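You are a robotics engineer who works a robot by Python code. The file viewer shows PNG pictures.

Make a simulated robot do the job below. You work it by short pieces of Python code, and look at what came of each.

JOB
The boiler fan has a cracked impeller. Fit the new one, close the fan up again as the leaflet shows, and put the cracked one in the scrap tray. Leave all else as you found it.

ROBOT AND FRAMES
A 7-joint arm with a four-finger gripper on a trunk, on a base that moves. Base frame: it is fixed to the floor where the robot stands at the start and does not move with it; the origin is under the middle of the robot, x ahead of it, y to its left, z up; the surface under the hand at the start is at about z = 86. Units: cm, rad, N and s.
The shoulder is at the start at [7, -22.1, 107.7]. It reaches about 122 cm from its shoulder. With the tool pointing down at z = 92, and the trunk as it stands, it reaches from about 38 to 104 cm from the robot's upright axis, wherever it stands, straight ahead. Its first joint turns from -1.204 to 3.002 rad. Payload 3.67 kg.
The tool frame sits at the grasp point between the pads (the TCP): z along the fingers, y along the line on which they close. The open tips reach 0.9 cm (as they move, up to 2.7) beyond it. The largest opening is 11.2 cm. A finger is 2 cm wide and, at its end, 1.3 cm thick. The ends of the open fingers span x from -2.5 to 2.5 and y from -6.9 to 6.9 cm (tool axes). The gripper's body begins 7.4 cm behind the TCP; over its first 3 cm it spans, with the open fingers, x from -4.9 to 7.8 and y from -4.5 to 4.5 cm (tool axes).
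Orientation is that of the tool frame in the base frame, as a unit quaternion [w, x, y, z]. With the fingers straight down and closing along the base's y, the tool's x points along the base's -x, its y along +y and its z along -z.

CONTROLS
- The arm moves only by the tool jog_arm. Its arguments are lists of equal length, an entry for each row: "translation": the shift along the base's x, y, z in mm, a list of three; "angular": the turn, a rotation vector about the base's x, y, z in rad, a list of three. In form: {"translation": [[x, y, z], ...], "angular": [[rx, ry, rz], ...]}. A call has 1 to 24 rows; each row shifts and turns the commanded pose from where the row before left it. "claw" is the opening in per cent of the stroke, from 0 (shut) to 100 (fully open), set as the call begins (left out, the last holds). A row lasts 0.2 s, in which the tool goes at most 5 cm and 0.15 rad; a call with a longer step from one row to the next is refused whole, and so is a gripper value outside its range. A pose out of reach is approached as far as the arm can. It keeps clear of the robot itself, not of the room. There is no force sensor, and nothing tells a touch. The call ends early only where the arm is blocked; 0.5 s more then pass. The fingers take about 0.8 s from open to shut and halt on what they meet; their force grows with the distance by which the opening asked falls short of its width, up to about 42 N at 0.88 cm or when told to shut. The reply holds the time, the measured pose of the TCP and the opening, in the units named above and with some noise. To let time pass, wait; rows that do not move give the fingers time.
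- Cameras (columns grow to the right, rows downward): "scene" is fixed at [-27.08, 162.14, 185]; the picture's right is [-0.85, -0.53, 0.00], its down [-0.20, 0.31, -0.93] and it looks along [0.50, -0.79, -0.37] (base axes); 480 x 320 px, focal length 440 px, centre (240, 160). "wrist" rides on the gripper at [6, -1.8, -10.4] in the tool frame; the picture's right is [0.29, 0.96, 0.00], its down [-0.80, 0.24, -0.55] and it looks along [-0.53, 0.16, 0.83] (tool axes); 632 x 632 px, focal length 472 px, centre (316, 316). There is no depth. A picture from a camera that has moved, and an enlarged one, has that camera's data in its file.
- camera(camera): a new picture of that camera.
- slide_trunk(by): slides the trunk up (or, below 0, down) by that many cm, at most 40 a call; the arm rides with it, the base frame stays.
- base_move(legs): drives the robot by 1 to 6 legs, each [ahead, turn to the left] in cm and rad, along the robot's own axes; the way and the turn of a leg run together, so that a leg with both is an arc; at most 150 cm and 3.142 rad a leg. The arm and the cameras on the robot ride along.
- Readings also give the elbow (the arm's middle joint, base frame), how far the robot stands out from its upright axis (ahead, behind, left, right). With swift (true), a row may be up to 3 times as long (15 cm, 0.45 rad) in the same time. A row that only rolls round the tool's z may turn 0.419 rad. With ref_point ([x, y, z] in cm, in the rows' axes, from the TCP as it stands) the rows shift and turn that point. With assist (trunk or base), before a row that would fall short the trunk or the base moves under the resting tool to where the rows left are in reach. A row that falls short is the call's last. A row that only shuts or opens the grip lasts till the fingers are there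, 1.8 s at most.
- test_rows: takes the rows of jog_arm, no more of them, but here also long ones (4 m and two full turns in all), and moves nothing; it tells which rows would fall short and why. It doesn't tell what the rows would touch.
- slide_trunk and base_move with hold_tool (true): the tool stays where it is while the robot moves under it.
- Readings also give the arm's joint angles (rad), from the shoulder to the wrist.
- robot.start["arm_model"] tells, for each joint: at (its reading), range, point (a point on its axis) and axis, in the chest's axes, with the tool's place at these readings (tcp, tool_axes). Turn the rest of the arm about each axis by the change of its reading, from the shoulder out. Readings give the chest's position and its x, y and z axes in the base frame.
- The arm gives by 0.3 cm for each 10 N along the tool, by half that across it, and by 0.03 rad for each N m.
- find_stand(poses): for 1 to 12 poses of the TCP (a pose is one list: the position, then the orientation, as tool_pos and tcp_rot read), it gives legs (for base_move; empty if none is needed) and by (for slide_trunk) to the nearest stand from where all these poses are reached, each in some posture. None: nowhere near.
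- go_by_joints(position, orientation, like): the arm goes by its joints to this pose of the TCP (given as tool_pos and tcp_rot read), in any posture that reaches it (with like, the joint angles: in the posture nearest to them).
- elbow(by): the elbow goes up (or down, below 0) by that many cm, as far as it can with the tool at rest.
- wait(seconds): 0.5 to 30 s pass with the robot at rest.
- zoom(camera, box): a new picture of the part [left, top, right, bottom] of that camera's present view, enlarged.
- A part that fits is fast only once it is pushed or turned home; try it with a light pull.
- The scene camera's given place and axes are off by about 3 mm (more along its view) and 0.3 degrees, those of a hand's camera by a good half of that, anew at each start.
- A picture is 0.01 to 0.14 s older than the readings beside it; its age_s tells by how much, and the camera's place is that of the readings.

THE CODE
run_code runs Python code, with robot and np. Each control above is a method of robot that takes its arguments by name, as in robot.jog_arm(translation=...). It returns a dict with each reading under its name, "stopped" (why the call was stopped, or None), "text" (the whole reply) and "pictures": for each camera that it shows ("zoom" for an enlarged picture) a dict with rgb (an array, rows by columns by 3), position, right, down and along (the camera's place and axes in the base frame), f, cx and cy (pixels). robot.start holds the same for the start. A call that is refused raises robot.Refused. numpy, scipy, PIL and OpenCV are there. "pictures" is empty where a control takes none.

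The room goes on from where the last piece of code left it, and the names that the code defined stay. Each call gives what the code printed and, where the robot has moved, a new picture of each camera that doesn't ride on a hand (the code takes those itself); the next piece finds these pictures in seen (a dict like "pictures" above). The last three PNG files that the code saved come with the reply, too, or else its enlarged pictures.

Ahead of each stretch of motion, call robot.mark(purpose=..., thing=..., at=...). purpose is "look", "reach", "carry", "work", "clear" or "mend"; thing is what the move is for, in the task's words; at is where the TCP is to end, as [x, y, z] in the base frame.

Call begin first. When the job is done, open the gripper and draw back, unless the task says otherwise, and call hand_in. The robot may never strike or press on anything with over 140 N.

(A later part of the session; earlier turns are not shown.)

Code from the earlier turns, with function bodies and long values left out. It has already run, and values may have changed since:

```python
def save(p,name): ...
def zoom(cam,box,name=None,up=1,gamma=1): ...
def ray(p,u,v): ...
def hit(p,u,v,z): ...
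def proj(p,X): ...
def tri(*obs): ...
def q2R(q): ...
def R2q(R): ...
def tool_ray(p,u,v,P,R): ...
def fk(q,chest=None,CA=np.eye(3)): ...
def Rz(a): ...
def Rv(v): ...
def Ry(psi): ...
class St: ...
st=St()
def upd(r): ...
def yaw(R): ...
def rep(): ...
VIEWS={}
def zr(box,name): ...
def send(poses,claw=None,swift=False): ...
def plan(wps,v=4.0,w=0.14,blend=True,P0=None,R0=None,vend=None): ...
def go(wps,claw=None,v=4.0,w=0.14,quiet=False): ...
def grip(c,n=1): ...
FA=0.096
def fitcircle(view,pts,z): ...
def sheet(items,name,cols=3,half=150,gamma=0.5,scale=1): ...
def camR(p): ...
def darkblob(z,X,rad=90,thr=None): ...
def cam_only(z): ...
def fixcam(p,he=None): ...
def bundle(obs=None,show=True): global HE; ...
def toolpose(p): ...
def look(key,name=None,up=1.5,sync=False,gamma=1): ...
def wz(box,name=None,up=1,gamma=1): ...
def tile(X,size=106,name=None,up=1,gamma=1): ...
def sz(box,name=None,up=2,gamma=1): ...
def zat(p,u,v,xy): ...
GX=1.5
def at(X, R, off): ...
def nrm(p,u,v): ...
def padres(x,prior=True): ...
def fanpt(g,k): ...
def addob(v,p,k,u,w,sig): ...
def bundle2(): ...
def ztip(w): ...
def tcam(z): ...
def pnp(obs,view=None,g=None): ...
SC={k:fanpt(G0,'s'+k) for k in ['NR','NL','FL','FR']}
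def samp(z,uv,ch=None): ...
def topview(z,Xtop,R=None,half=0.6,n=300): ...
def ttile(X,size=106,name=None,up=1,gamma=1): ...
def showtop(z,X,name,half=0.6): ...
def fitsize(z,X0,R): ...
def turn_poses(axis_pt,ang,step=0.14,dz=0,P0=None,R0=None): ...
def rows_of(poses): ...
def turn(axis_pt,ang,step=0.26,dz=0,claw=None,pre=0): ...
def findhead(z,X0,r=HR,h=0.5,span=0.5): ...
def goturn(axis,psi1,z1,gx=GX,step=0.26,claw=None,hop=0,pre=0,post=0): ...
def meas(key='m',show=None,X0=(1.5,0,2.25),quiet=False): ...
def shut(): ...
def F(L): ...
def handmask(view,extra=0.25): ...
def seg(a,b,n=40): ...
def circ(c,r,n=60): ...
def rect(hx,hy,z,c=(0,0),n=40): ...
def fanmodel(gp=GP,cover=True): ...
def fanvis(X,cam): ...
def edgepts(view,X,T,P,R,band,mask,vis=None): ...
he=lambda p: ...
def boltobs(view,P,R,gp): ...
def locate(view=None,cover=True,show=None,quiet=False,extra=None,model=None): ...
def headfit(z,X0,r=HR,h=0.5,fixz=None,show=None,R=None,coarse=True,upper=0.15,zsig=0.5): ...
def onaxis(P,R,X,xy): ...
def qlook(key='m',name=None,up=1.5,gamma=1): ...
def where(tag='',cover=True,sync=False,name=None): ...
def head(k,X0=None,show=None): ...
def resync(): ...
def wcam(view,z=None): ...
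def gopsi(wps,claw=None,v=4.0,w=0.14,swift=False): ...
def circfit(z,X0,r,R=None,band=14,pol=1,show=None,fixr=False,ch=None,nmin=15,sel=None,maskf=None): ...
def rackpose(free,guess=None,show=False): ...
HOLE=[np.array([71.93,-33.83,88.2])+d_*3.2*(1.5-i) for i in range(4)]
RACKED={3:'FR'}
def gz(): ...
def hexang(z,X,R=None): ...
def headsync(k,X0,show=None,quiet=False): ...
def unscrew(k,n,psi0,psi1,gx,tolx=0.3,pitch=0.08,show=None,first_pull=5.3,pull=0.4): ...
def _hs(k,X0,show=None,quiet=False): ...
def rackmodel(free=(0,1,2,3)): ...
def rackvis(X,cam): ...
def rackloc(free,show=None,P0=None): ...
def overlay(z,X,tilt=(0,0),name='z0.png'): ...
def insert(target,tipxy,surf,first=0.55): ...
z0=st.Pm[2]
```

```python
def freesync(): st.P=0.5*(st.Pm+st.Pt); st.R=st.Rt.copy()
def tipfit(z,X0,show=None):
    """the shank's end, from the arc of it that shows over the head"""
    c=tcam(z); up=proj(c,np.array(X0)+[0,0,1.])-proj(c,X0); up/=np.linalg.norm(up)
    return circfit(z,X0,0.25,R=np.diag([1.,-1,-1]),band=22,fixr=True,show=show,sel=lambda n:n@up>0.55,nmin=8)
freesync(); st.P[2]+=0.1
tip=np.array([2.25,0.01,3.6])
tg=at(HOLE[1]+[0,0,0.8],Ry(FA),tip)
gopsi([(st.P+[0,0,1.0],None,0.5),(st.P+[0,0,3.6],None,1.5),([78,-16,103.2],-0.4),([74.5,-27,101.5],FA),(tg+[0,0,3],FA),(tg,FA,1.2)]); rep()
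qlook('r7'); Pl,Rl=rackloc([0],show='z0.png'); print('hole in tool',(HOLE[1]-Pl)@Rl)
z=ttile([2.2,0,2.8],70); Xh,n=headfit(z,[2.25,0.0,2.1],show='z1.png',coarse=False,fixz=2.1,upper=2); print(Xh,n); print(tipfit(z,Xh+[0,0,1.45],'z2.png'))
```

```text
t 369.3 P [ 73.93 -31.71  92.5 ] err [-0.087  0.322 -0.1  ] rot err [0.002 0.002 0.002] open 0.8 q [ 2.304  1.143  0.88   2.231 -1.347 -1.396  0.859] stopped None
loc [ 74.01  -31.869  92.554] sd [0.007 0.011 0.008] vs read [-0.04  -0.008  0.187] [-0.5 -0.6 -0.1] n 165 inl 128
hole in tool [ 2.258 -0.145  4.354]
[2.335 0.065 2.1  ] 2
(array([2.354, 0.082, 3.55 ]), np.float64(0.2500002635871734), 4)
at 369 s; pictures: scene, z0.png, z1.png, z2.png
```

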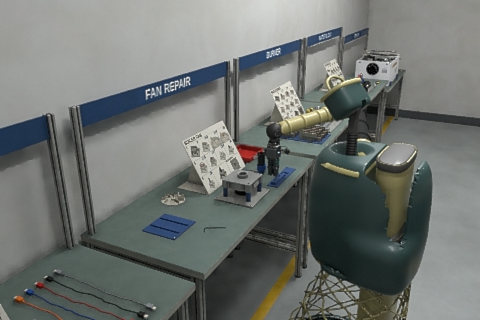

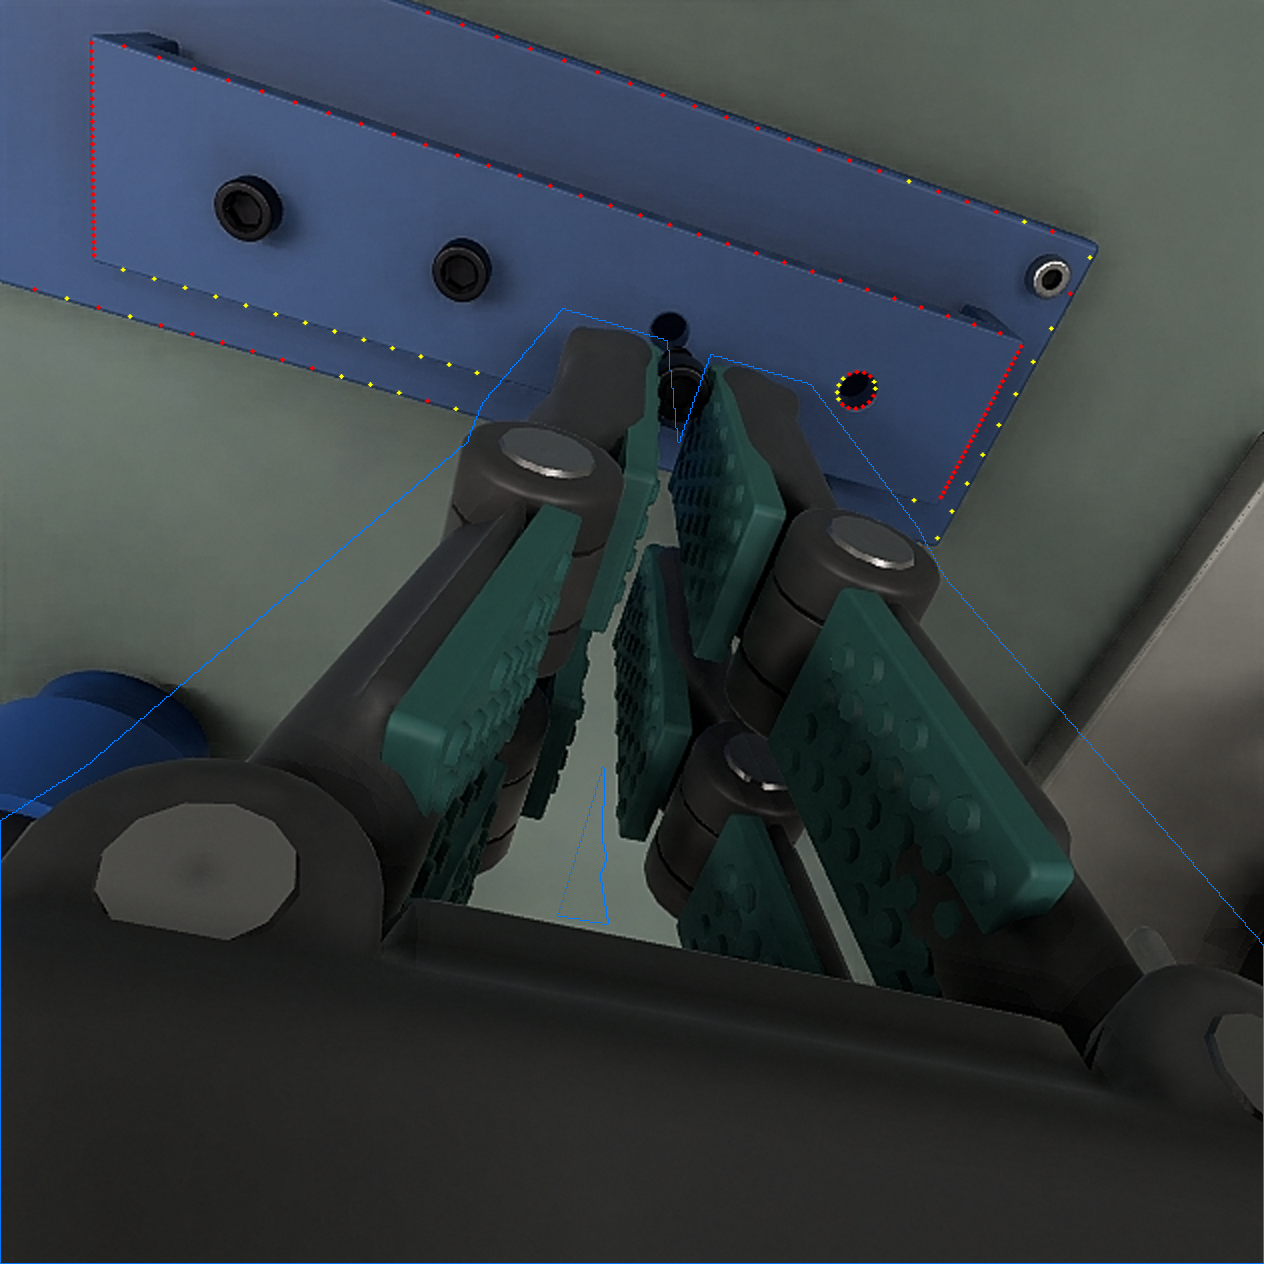

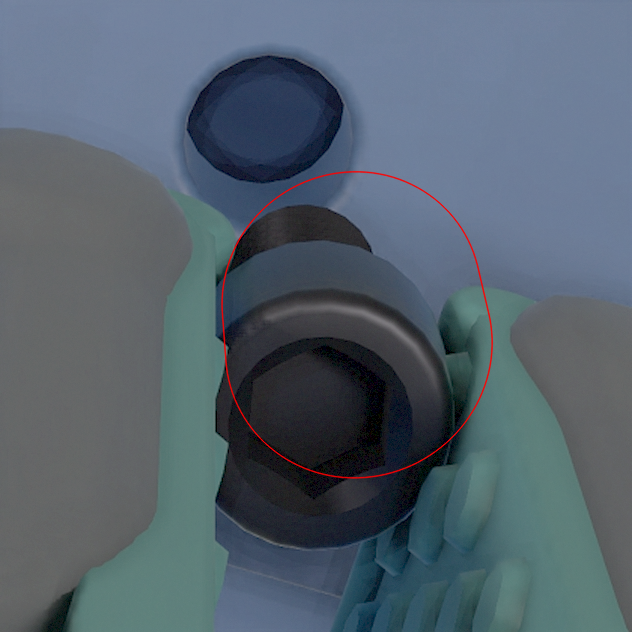

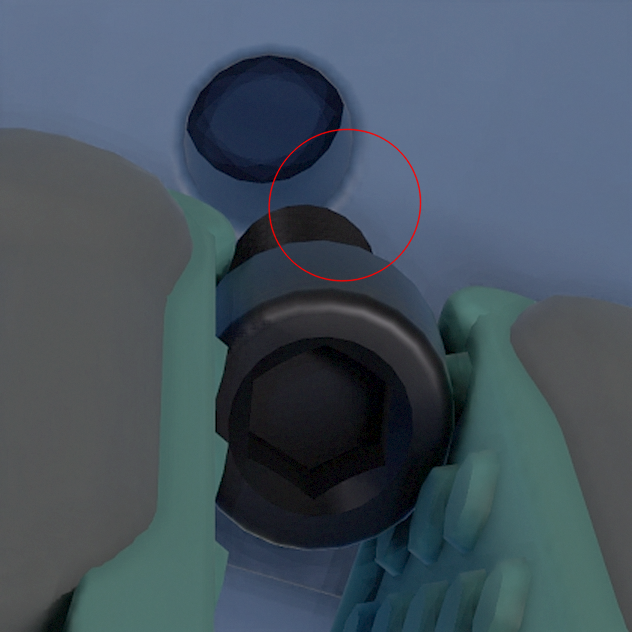

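```python
ct,rt,e=fitcircle(tcam(z),[(233,260),(250,228),(275,210),(305,205),(335,212),(360,230),(372,252)],3.55); print(ct,rt,e, hit(tcam(z),322,427,2.1))
X0=(HOLE[1]-Pl)@Rl; print(hit(tcam(z),268,139,X0[2]))
insert(HOLE[1],ct,2.87); rep()
qlook('r8'); Pl,Rl=rackloc([0]); print('hole in tool',(HOLE[1]-Pl)@Rl)
z=ttile([2.2,0,2.8],70,'z1.png',1.2,0.5)
```

```text
[2.088 0.023] 0.24243122539364098 0.002459931438689583 [2.089 0.027 2.1  ]
[ 2.278 -0.134  4.354]
t 371.0 P [ 73.94 -32.06  90.98] err [ 0.083 -0.007 -0.089] rot err [ 0.004  0.004 -0.002] open 0.8 q [ 2.292  1.15   0.862  2.236 -1.37  -1.377  0.86 ] stopped None
loc [ 73.967 -32.234  90.863] sd [0.005 0.009 0.007] vs read [ 0.135 -0.156 -0.004] [-0.7 -1.7  1.8] n 128 inl 121
hole in tool [2.179 0.208 2.664]
at 371 s; pictures: scene, z1.png
```

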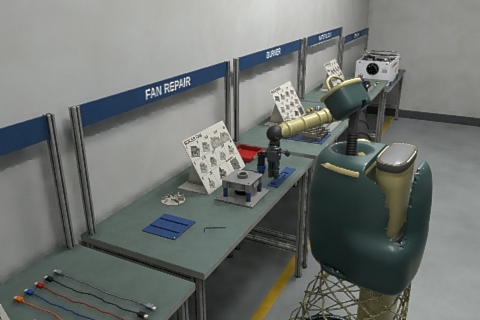

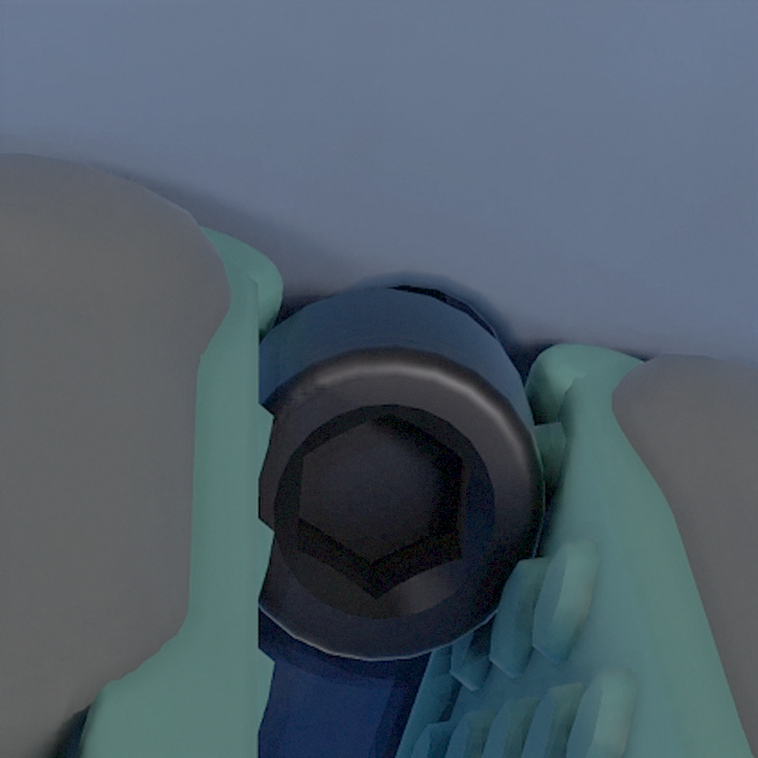

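```python
RACKED[1]='FL'
def _hs(k,X0,show=None,quiet=False):
    qlook(); z=ttile(list(X0)); X,n=headfit(z,list(X0),show=show,zsig=0.15); st.zt=z; R=st.Rt
    P=np.r_[SC[k][:2],st.htop]-R@X; ok=n>30 and np.linalg.norm(P-0.5*(st.Pt+st.Pm))<0.7
    if not quiet or not ok: print('   head',X,n,'off cmd',P-st.P,'off read',P-st.Pm,'t',st.t,'' if ok else 'BAD')
    if ok:
        dz=P[2]-st.P[2]
        if P[2]<99.05:   # the tips may rest on the cover: never wind the aim down by more than 1.2 mm in all
            if dz>0: dz=min(dz,max(0.12-st.wind,0))
            st.wind=max(st.wind+dz,0)
        else: st.wind=0
        P[2]=st.P[2]+dz; st.P,st.R=P,R.copy()
    st.X=X; return ok
def gz(): return max(98.88,st.htop+2.12)
robot.mark(purpose='clear',thing='cover screw in the rack',at=list(st.P+[0,0,3]))
send([(st.P,st.R)]*2+plan([(st.P+[0,0,2.5],None,1.5)]),claw=16); V=qlook('r9','z0.png',1.5)
st.htop=96.5; st.nstroke=0; st.turned=0; st.wind=0
tg=at(np.r_[SC['NL'][:2],96.5],Ry(-2.5),[GX,0,2.38])
robot.mark(purpose='reach',thing='cover screw, near left',at=list(tg))
gopsi([([73,-28,100.5],-0.3),([71,-19,102.5],-1.1),([70.8,-7,102.5],-2.2),(tg+[0,0,2.2],-2.5),(tg+[0,0,1.0],-2.5,1.0)],w=0.2)
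ok=headsync('NL',[GX,0,3.4],'z1.png')
if ok:
    robot.mark(purpose='work',thing='cover screw, near left',at=list(tg))
    go([(np.r_[tg[:2],gz()+0.5],Ry(-2.5),0.6),(np.r_[tg[:2],gz()],Ry(-2.5),0.4)],quiet=True); headsync('NL',[GX,0,2.38],'z2.png')
print(st.r['text'])
```

```text
head [ 1.419 -0.15   3.386] 21 off cmd [ 0.14  -0.084 -0.002] off read [0.058 0.019 0.038] t 376.5 BAD
   hex 11.1 0.13
t: 376.5
tool_pos: [70.96, -4.0, 99.84]
tcp_rot: [-0.001, 0.949, 0.317, 0.003]
opening: 1.79
joint angles: [2.88, -0.037, 0.408, 2.21, -0.113, -0.674, 2.983]
elbow: [41.41, -18.71, 157.0]
joints allow a turn about the tool's z of: [0.175, -6.283]
trunk travel left (down, up): [-52.5, 31.5]
robot x, y, heading: [17.58, 0.04, -0.003]
stands out: [59.9, 28.0, 30.0, 30.0]
chest position: [17.96, -0.14, 107.77]
chest axes: [[1.0, -0.0069, -0.0002], [0.0069, 1.0, 0.0007], [0.0002, -0.0007, 1.0]]
at 376 s; pictures: scene, z0.png, z1.png
```

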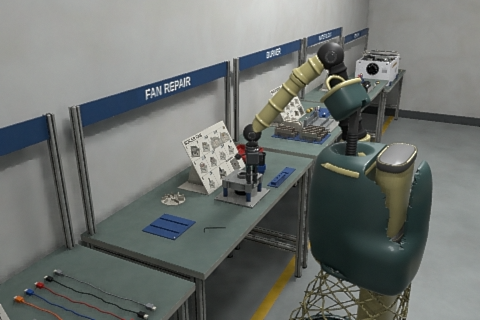

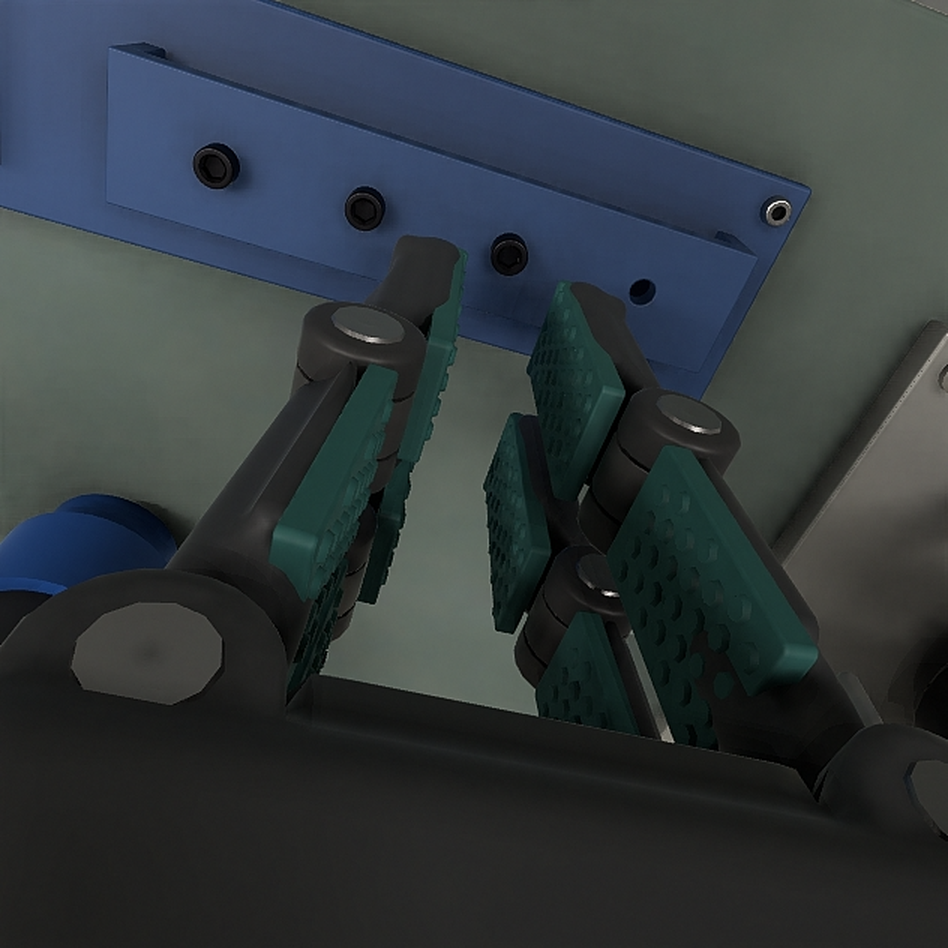

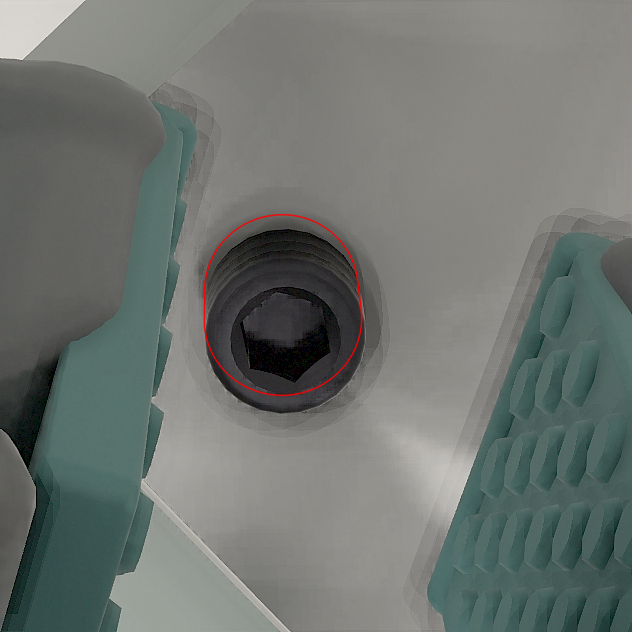

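```python
_hf=headfit
def headfit(z,X0,show=None,**kw):
    kw.pop('coarse',None); Xc=findhead(z,X0); best=None
    for d in [(0,0),(-0.08,0),(0.08,0),(-0.16,0),(0,0.08),(0,-0.08),(0.16,0)]:
        try: X,n=_hf(z,Xc+[d[0],d[1],0],coarse=False,**kw)
        except Exception: continue
        if best is None or n>best[1]: best=(X,n)
        if n>=66: break
    if show: _hf(z,best[0],coarse=False,show=show,**kw)
    return best
ok=headsync('NL',[GX,0,3.4],'z1.png')
if ok:
    robot.mark(purpose='work',thing='cover screw, near left',at=list(tg))
    go([(np.r_[tg[:2],gz()+0.5],Ry(-2.5),0.6),(np.r_[tg[:2],gz()],Ry(-2.5),0.4)],quiet=True); headsync('NL',[GX,0,2.38],'z2.png')
    print(unscrew('NL',6,-2.4,3.25,GX,tolx=0.4,show='z0.png',first_pull=4.2))
print(st.r['text'])
```

```text
head [ 1.387 -0.133  3.232] 75 off cmd [ 0.156 -0.05  -0.156] off read [ 0.074  0.052 -0.116] t 376.5 
   hex 6.3 0.63
   head [1.525 0.046 2.507] 74 off cmd [-0.042  0.021  0.13 ] off read [-0.004 -0.036  0.02 ] t 377.4 
   hex 5.1 0.55
stroke 1 turns 0.92 grip [1.525 0.046 2.507] hex 5.1 open 0.85 0.85 pull 0 rise 0.05 t 383.2
stroke 2 turns 1.81 grip [ 1.463 -0.018  2.36 ] hex 33.0 open 0.79 0.85 pull 0 rise 0.01 t 394.1
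stroke 3 turns 2.71 grip [ 1.638 -0.015  2.307] hex 0.6 open 0.77 0.77 pull 0 rise -0.04 t 409.5
stroke 4 turns 3.61 grip [ 1.441 -0.058  2.208] hex 17.4 open 0.83 0.79 pull 0 rise -0.03 t 429.4
stroke 5 turns 4.51 grip [1.444 0.083 2.136] hex 50.7 open 0.83 0.83 pull 0.4 rise 0.14 t 440.1
stroke 6 turns 5.41 grip [ 1.492 -0.044  2.087] hex 13.7 open 0.79 0.79 pull 0.4 rise 0.31 t 450.9
free?
t: 450.9
tool_pos: [70.56, -3.06, 99.24]
tcp_rot: [0.0, 0.998, 0.061, -0.001]
opening: 0.79
joint angles: [2.129, 0.614, 1.285, 2.21, -1.171, -1.354, -1.785]
elbow: [62.9, -49.78, 130.27]
joints allow a turn about the tool's z of: [5.934, -1.222]
trunk travel left (down, up): [-52.5, 31.5]
robot x, y, heading: [17.59, 0.04, -0.003]
stands out: [61.1, 28.0, 30.0, 57.9]
chest position: [18.0, -0.1, 107.73]
chest axes: [[1.0, -0.0069, -0.0001], [0.0069, 1.0, 0.0005], [0.0001, -0.0005, 1.0]]
at 451 s; pictures: scene, z1.png, z2.png, z0.png
```

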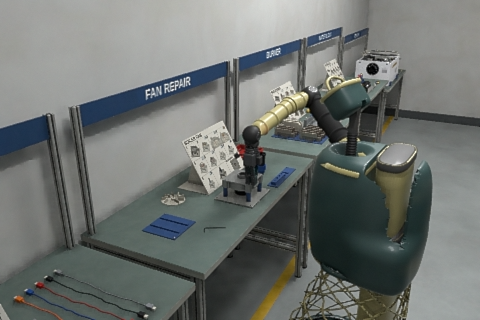

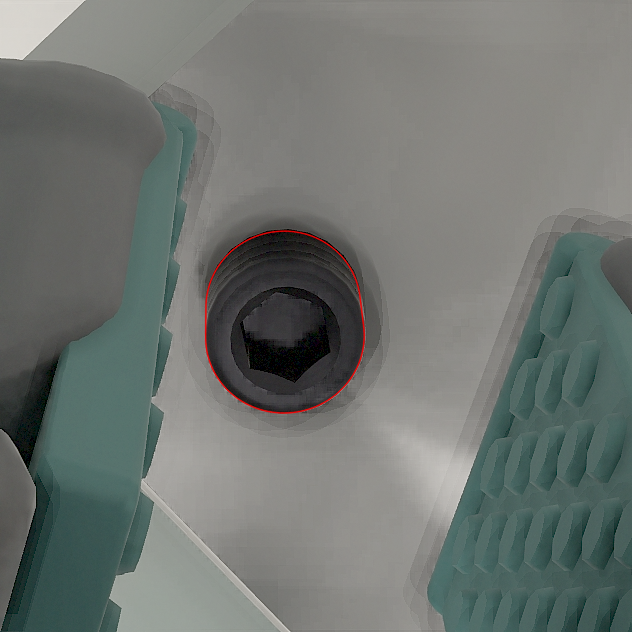

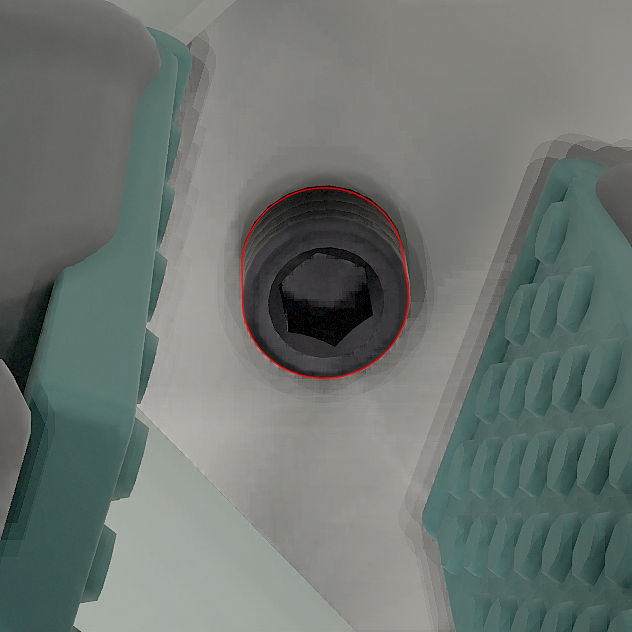

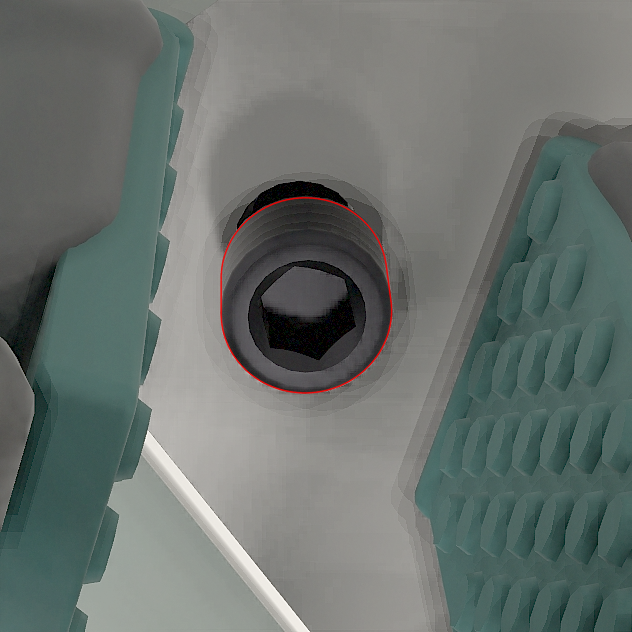

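```python
tip=np.array([st.Xg[0],0.02,st.Xg[2]+1.5]); tg=at(HOLE[0]+[0,0,0.8],Ry(FA),tip)
robot.mark(purpose='carry',thing='cover screw, near left',at=list(tg-[0,0,1.5]))
z0=st.Pm[2]; go([(st.P+[0,0,0.6],None,0.35),(st.P+[0,0,2.4],None,1.2)],quiet=True); print('rise',st.Pm[2]-z0,st.open)
if st.Pm[2]-z0>2 and st.open>0.7:
    qlook(); freesync()
    gopsi([([70.5,-8,102.8],2.4),([71,-19,102.5],1.0),([72.5,-27,99.5],0.3),(tg+[0,0,3],FA),(tg,FA,1.2)],w=0.22); rep()
    qlook('r10'); Pl,Rl=rackloc([0],show='z0.png'); print('hole in tool',(HOLE[0]-Pl)@Rl)
    z=ttile([1.5,0,3.0],70,'z1.png',1,0.6)
```

```text
rise 2.3599999999999994 0.79
t 456.2 P [ 73.02 -28.83  92.58] err [ 0.063  0.099 -0.007] rot err [ 0.002 -0.004 -0.002] open 0.79 q [ 2.519  0.979  0.614  2.267 -1.257 -1.201  0.885] stopped None
loc [ 73.04  -28.88   92.588] sd [0.009 0.015 0.032] vs read [ 0.086 -0.099  0.012] [-0.3  0.5 -0.6] n 96 inl 66
hole in tool [ 1.585 -0.034  4.386]
at 456 s; pictures: scene, z0.png, z1.png
```

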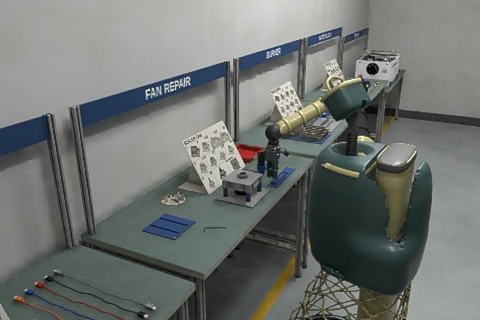

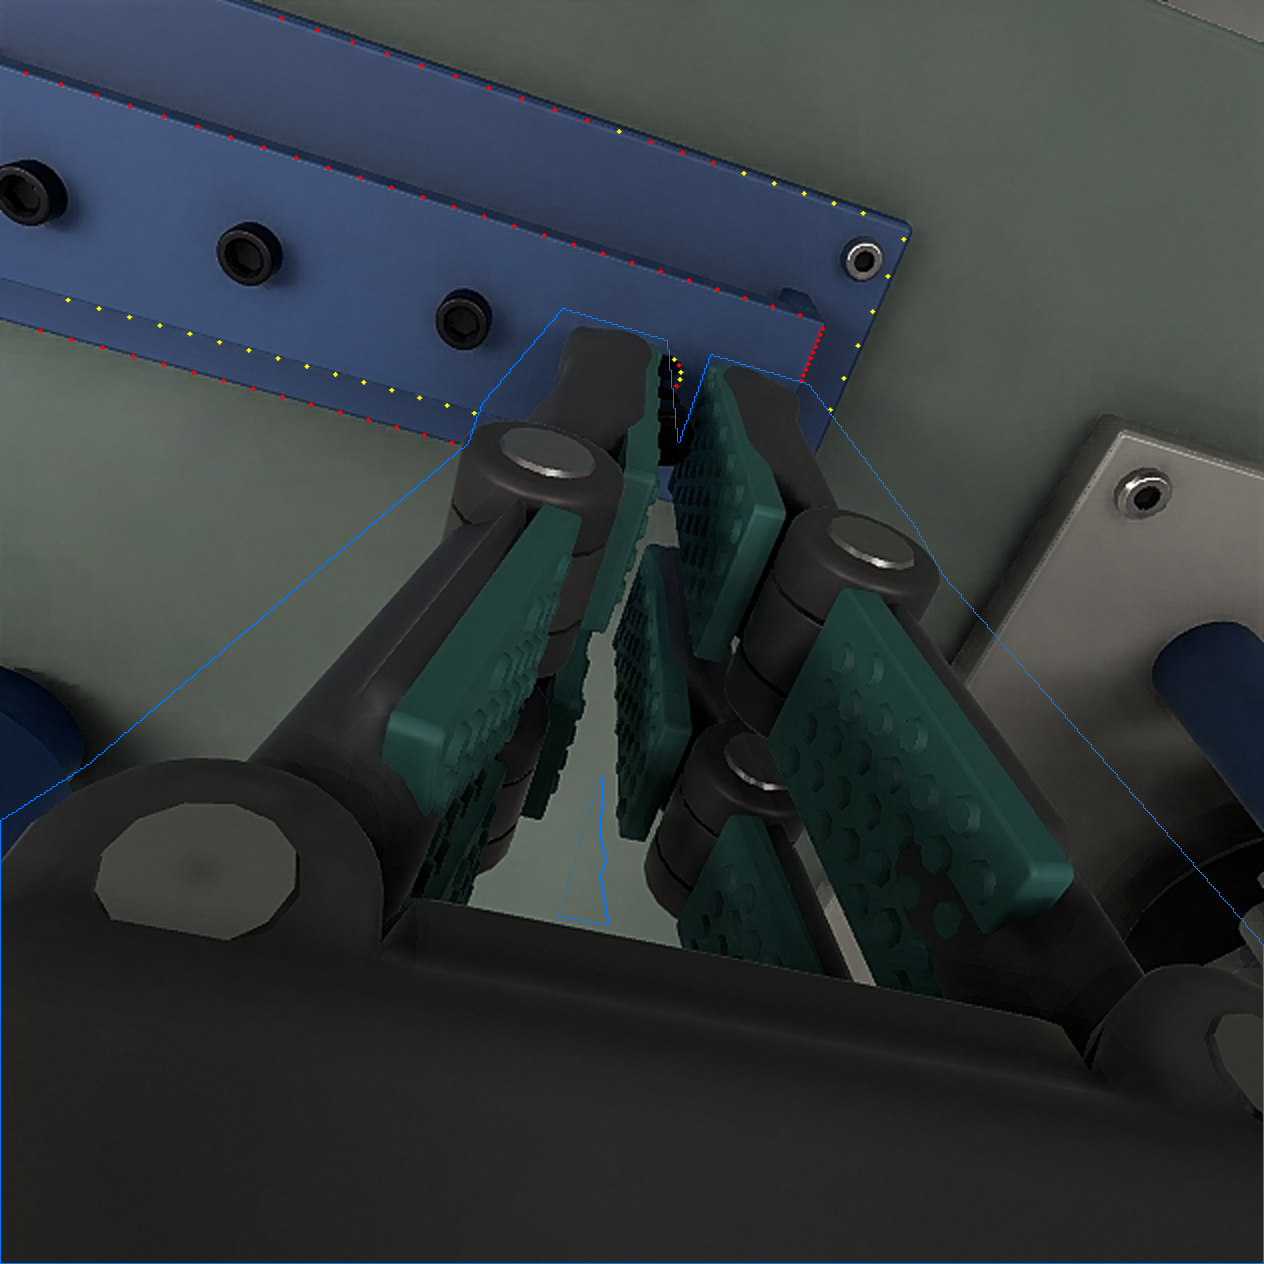

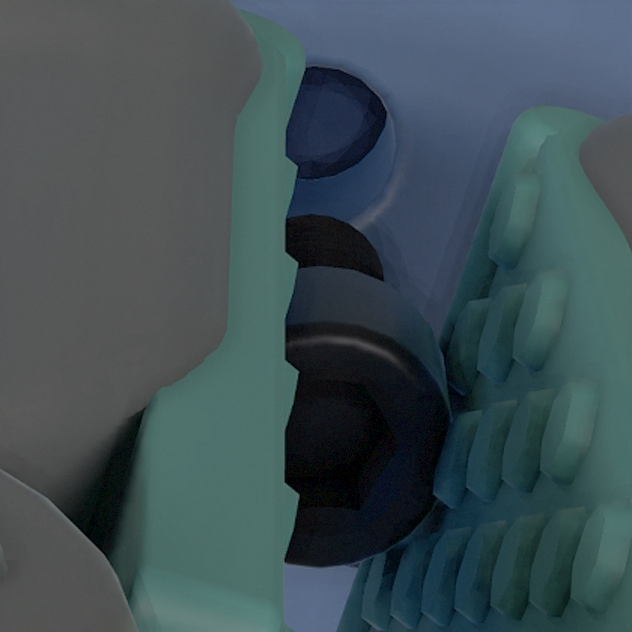

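```python
ct,rt,e=fitcircle(tcam(z),[(288,218),(315,214),(345,222),(370,245),(383,275)],3.55); print(ct,rt,e)
for zz_ in (4.3,4.4,4.5,4.6): print(zz_,fitcircle(tcam(z),[(305,66),(325,67),(350,75),(380,98),(395,130),(393,170),(370,208)],zz_))
hs=[]
for i in (1,2):
    X0=(HOLE[i]+[0,0,0.5]-Pl)@Rl; zz=ttile(X0); X,r_,n=circfit(zz,X0,0.275,band=14,pol=1); print(X0,X,r_,n); hs.append(X)
print(np.linalg.norm(hs[0]-hs[1]))
```

```text
[1.405 0.022] 0.25189060995669293 0.0026625726661975713
4.3 (array([ 1.629, -0.019]), np.float64(0.2975162886321975), np.float64(0.0026303397904647863))
4.4 (array([ 1.598, -0.006]), np.float64(0.29952193926166304), np.float64(0.002648071736108537))
4.5 (array([1.567, 0.006]), np.float64(0.3015275898911091), np.float64(0.0026658036817343578))
4.6 (array([1.537, 0.019]), np.float64(0.30353324052056807), np.float64(0.002683535627374889))
[ 1.582 -3.233  3.877] [ 1.599 -3.223  3.877] 0.2776957837357841 89
[ 1.579 -6.433  3.868] [ 1.631 -6.43   3.868] 0.27735870013123054 90
3.2068531708320016
at 456 s; pictures: 559_zoom.png, 560_zoom.png
```

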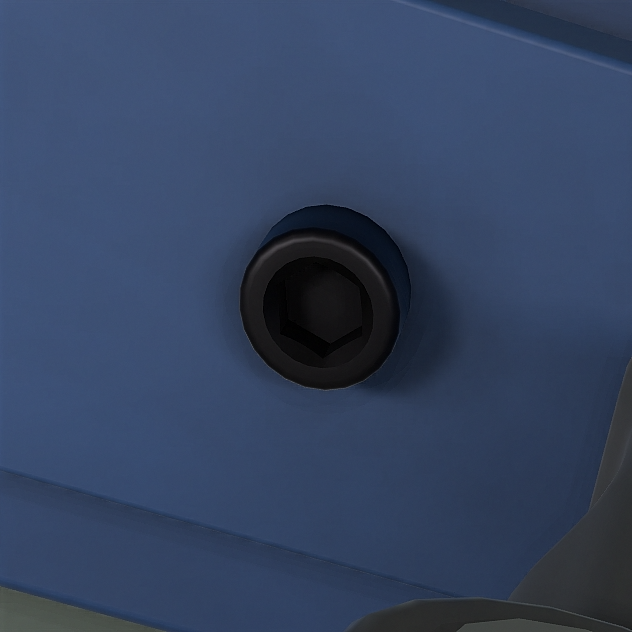

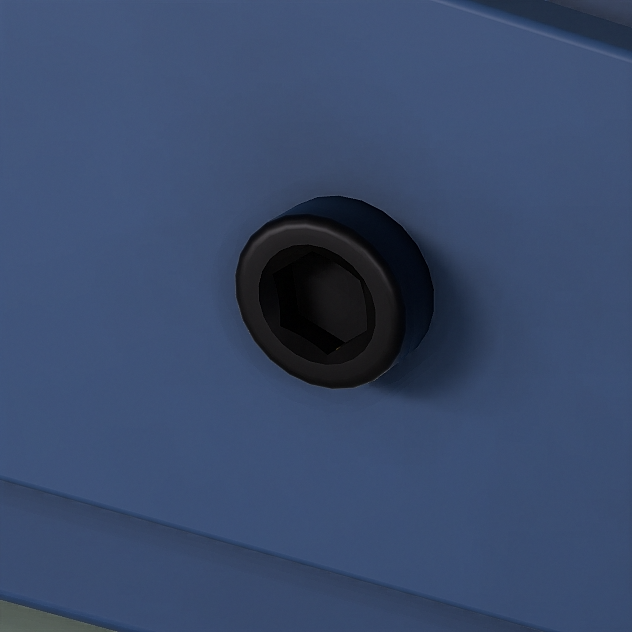

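```python
insert(HOLE[0],ct+[-0.005,-0.015],2.87); rep()
qlook('r11'); Pl,Rl=rackloc([]); print('hole in tool',(HOLE[0]-Pl)@Rl)
z=ttile([1.5,0,2.8],70,'z1.png',1.2,0.5)
T=sz([138,208,202,246],'z0.png',2)
```

```text
t 457.8 P [ 72.78 -28.85  91.58] err [-0.082  0.084  0.508] rot err [-0.005  0.001  0.003] open 0.79 q [ 2.499  0.984  0.613  2.272 -1.276 -1.196  0.892] stopped None
loc [ 72.818 -28.964  91.579] sd [0.008 0.017 0.03 ] vs read [0.073 0.026 0.023] [-0.3  0.6 -0.1] n 83 inl 61
hole in tool [1.347 0.049 3.38 ]
at 458 s; pictures: scene, z1.png, z0.png
```

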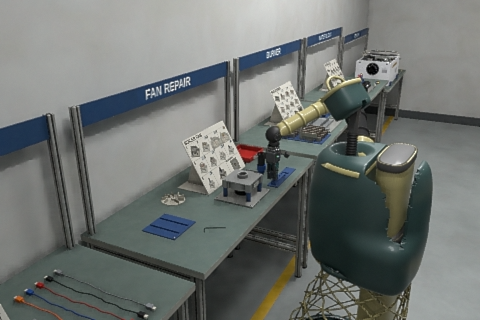

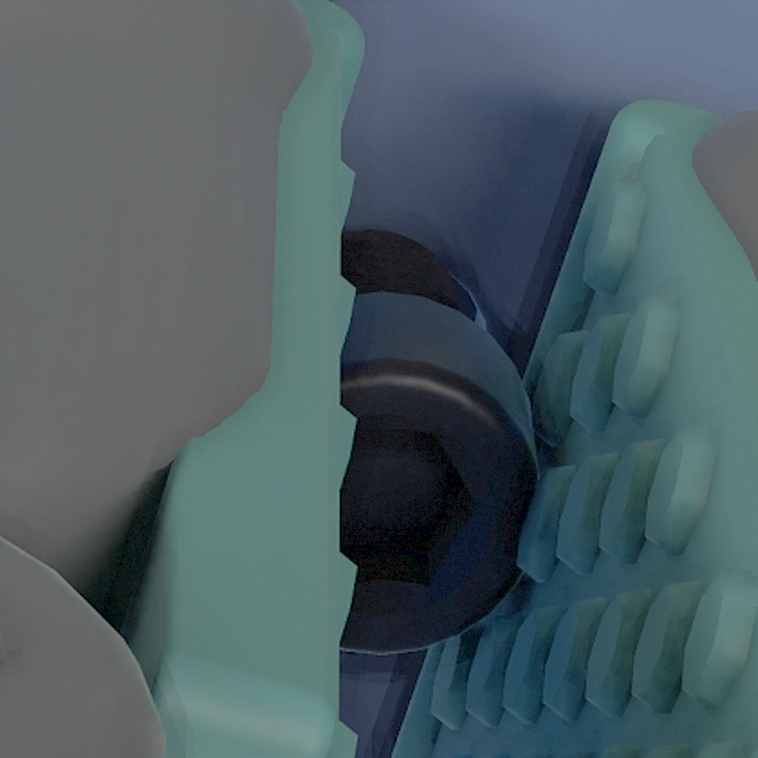

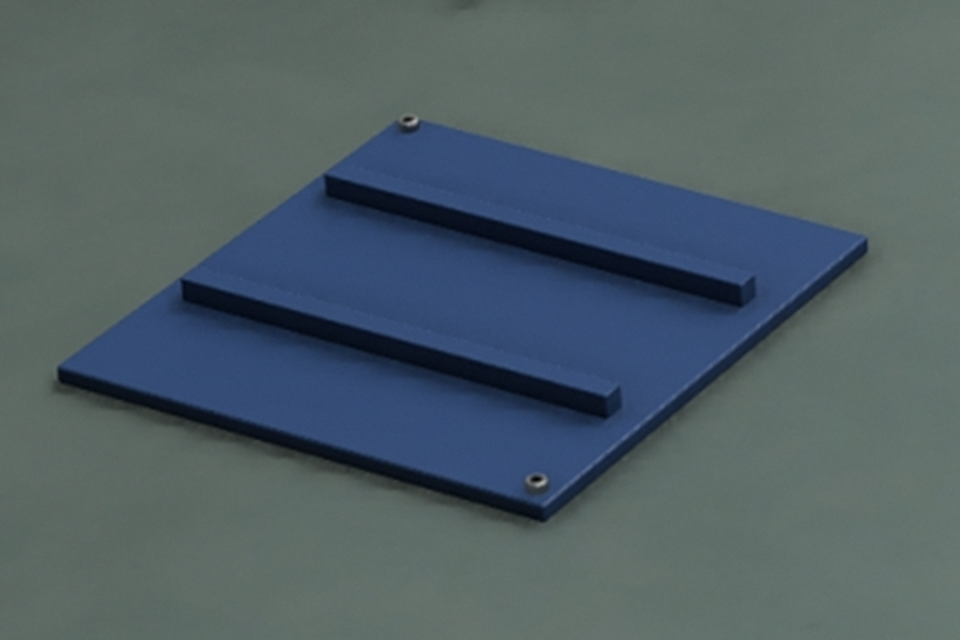

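```python
robot.mark(purpose='mend',thing='cover screw, near left',at=list(st.P))
d=st.R@np.array([-0.13,0.05,0]); p=st.P.copy()
send([(p+d*0.5+[0,0,0.35],st.R),(p+d+[0,0,0.4],st.R),(p+d+[0,0,0.35],st.R),(p+d+[0,0,0.15],st.R),(p+d,st.R)]); rep()
qlook('r12'); Pl,Rl=rackloc([]); print('hole in tool',(HOLE[0]-Pl)@Rl)
z=ttile([1.5,0,2.8],70,'z1.png',1.2,0.5)
print([hit(T,u,v,zz) for u,v,zz in [(58,370,86.35),(543,507,86.35),(867,238,86.35),(402,116,86.35)]])
print([hit(T,u,v,87.1) for u,v in [(326,178),(744,288),(182,281),(608,396)]],zat(T,608,396,hit(T,608,417,86.35)[:2]),zat(T,543,521,hit(T,543,507,86.35)[:2]))
```

```text
t 459.3 P [ 72.91 -28.9   90.98] err [-0.077 -0.028 -0.092] rot err [-0.001 -0.003  0.001] open 0.79 q [ 2.494  0.983  0.607  2.274 -1.286 -1.183  0.897] stopped None
loc [ 72.916 -28.875  91.058] sd [0.008 0.016 0.031] vs read [ 0.027 -0.049  0.03 ] [-0.4  0.9  0.5] n 80 inl 60
hole in tool [ 1.465 -0.045  2.854]
[array([96.923, 44.99 , 86.35 ]), array([80.298, 43.211, 86.35 ]), array([81.927, 26.441, 86.35 ]), array([98.764, 28.09 , 86.35 ])]
[array([97.123, 33.311, 87.1  ]), array([82.321, 31.746, 87.1  ]), array([96.495, 40.231, 87.1  ]), array([81.758, 38.594, 87.1  ])] 87.03295284530803 85.9023708119671
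at 459 s; pictures: scene, z1.png
```

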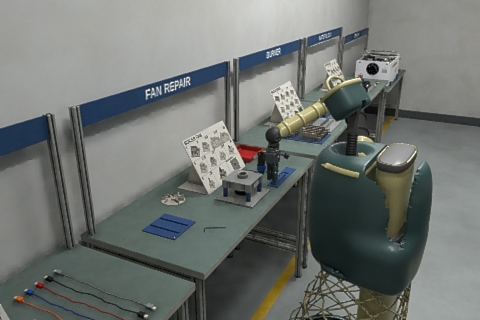

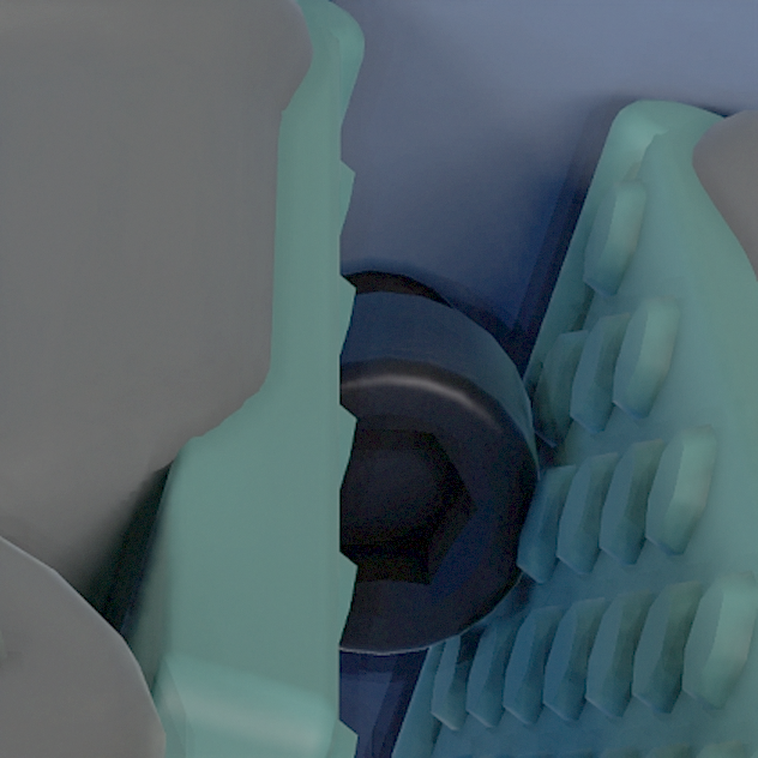

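```python
RACKED[0]='NL'; REST=np.array([89.48,35.68,87.05])
robot.mark(purpose='clear',thing='cover screw in the rack',at=list(st.P+[0,0,3]))
send([(st.P,st.R)]*2+plan([(st.P+[0,0,2.5],None,1.5)]),claw=16); V=qlook('r13','z0.png',1.2); freesync()
robot.mark(purpose='reach',thing='fan cover',at=[79.07,-8.75,99.1])
gopsi([([73.5,-28,100],FA),([76,-19,103.5],FA),([79.07,-9.5,103.2],FA),([79.07,-8.75,101.3],FA,1.2)],claw=60)
Pl,Rl=where('cover',name='z1.png'); print('collar in tool',(F([0,0,97.94])-Pl)@Rl)
X0=(F([0,0,97.94])-Pl)@Rl; print(circfit(wz([150,120,500,470]),X0,2.608,pol=0,band=8,show='z2.png'))
```

```text
cover    true [ 79.195  -8.761 101.112] off [ 0.125 -0.011 -0.188] [ 2.  6. -1.] read off [0.12 0.07 0.04] open 6.73 chest z 107.73
collar in tool [0.105 0.016 3.173]
(array([0.177, 0.024, 3.173]), np.float64(2.6736778110255806), 89)
at 463 s; pictures: scene, z0.png, z1.png, z2.png
```

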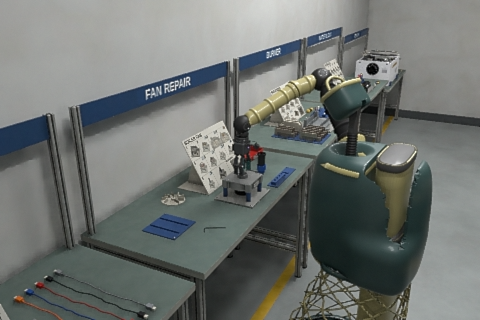

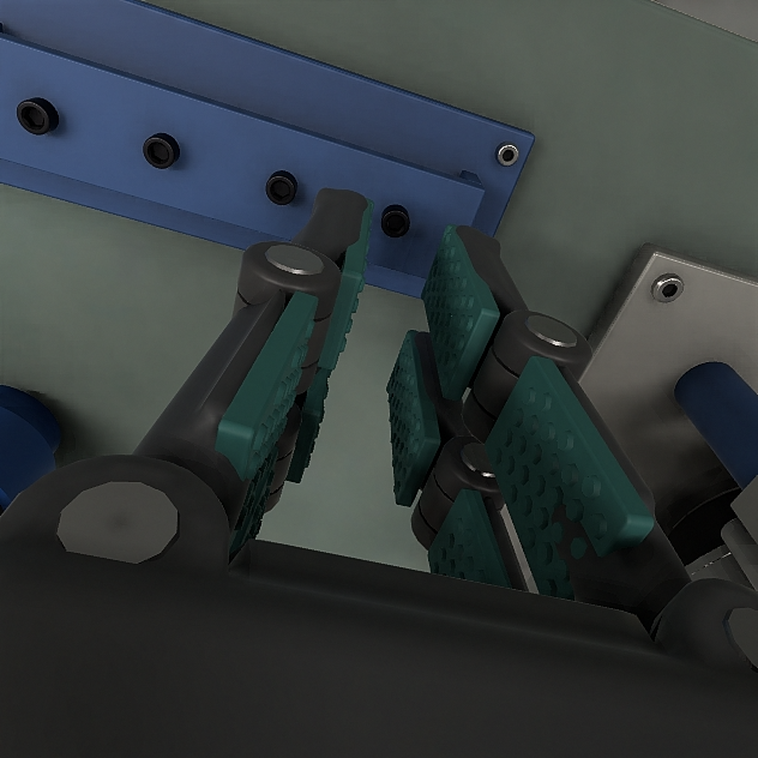

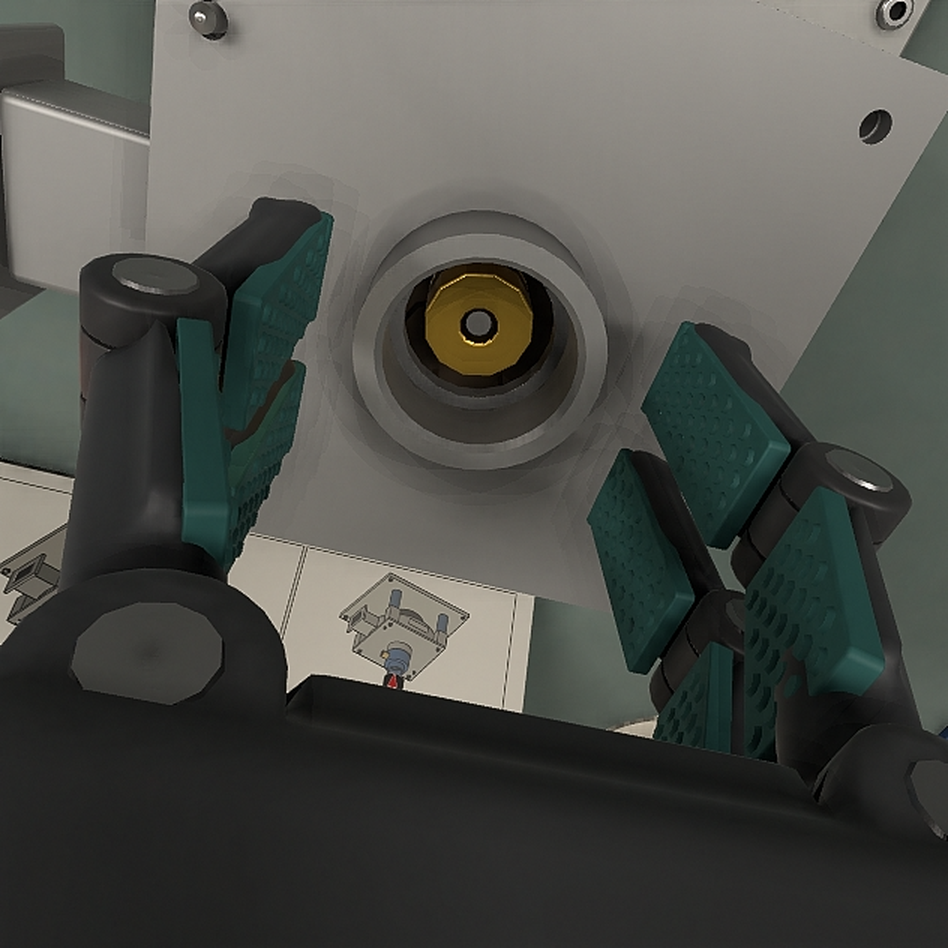

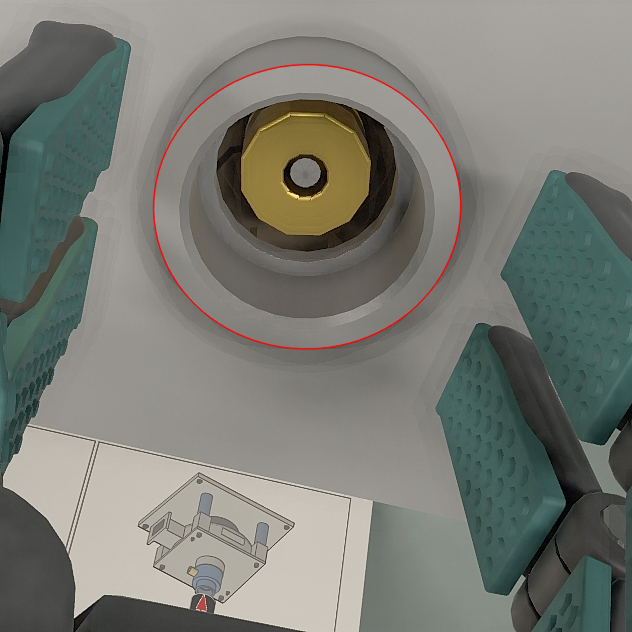

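```python
VIEWS['cov0']=st.view; st.P=np.array([79.195,-8.76,101.22]); st.R=st.Rt.copy()
go([([79.09,-8.75,99.1],Ry(FA),0.9)],quiet=True); shut(); qlook('cov1','z0.png',1.5); rep()
robot.mark(purpose='carry',thing='fan cover',at=[89.5,35.7,90.6])
go([(st.P+[0,0,1.2],None,0.4),(st.P+[0,0,4.0],None,1.3)]); qlook('cov2','z1.png',1.5)
z=sz([215,150,275,195],'z2.png',2)
```

```text
t 465.4 P [79.12 -8.64 99.29] err [0.03 0.11 0.19] rot err [-0.004 -0.     0.002] open 5.12 q [ 2.41   0.543  0.859  2.065 -0.995 -1.133  1.025] stopped None
t 467.2 P [ 79.14  -8.56 103.22] err [0.05 0.19 0.12] rot err [-0.004 -0.     0.002] open 5.12 q [ 2.449  0.553  0.887  2.039 -0.944 -1.19   0.995] stopped None
at 467 s; pictures: scene, z0.png, z1.png, z2.png
```

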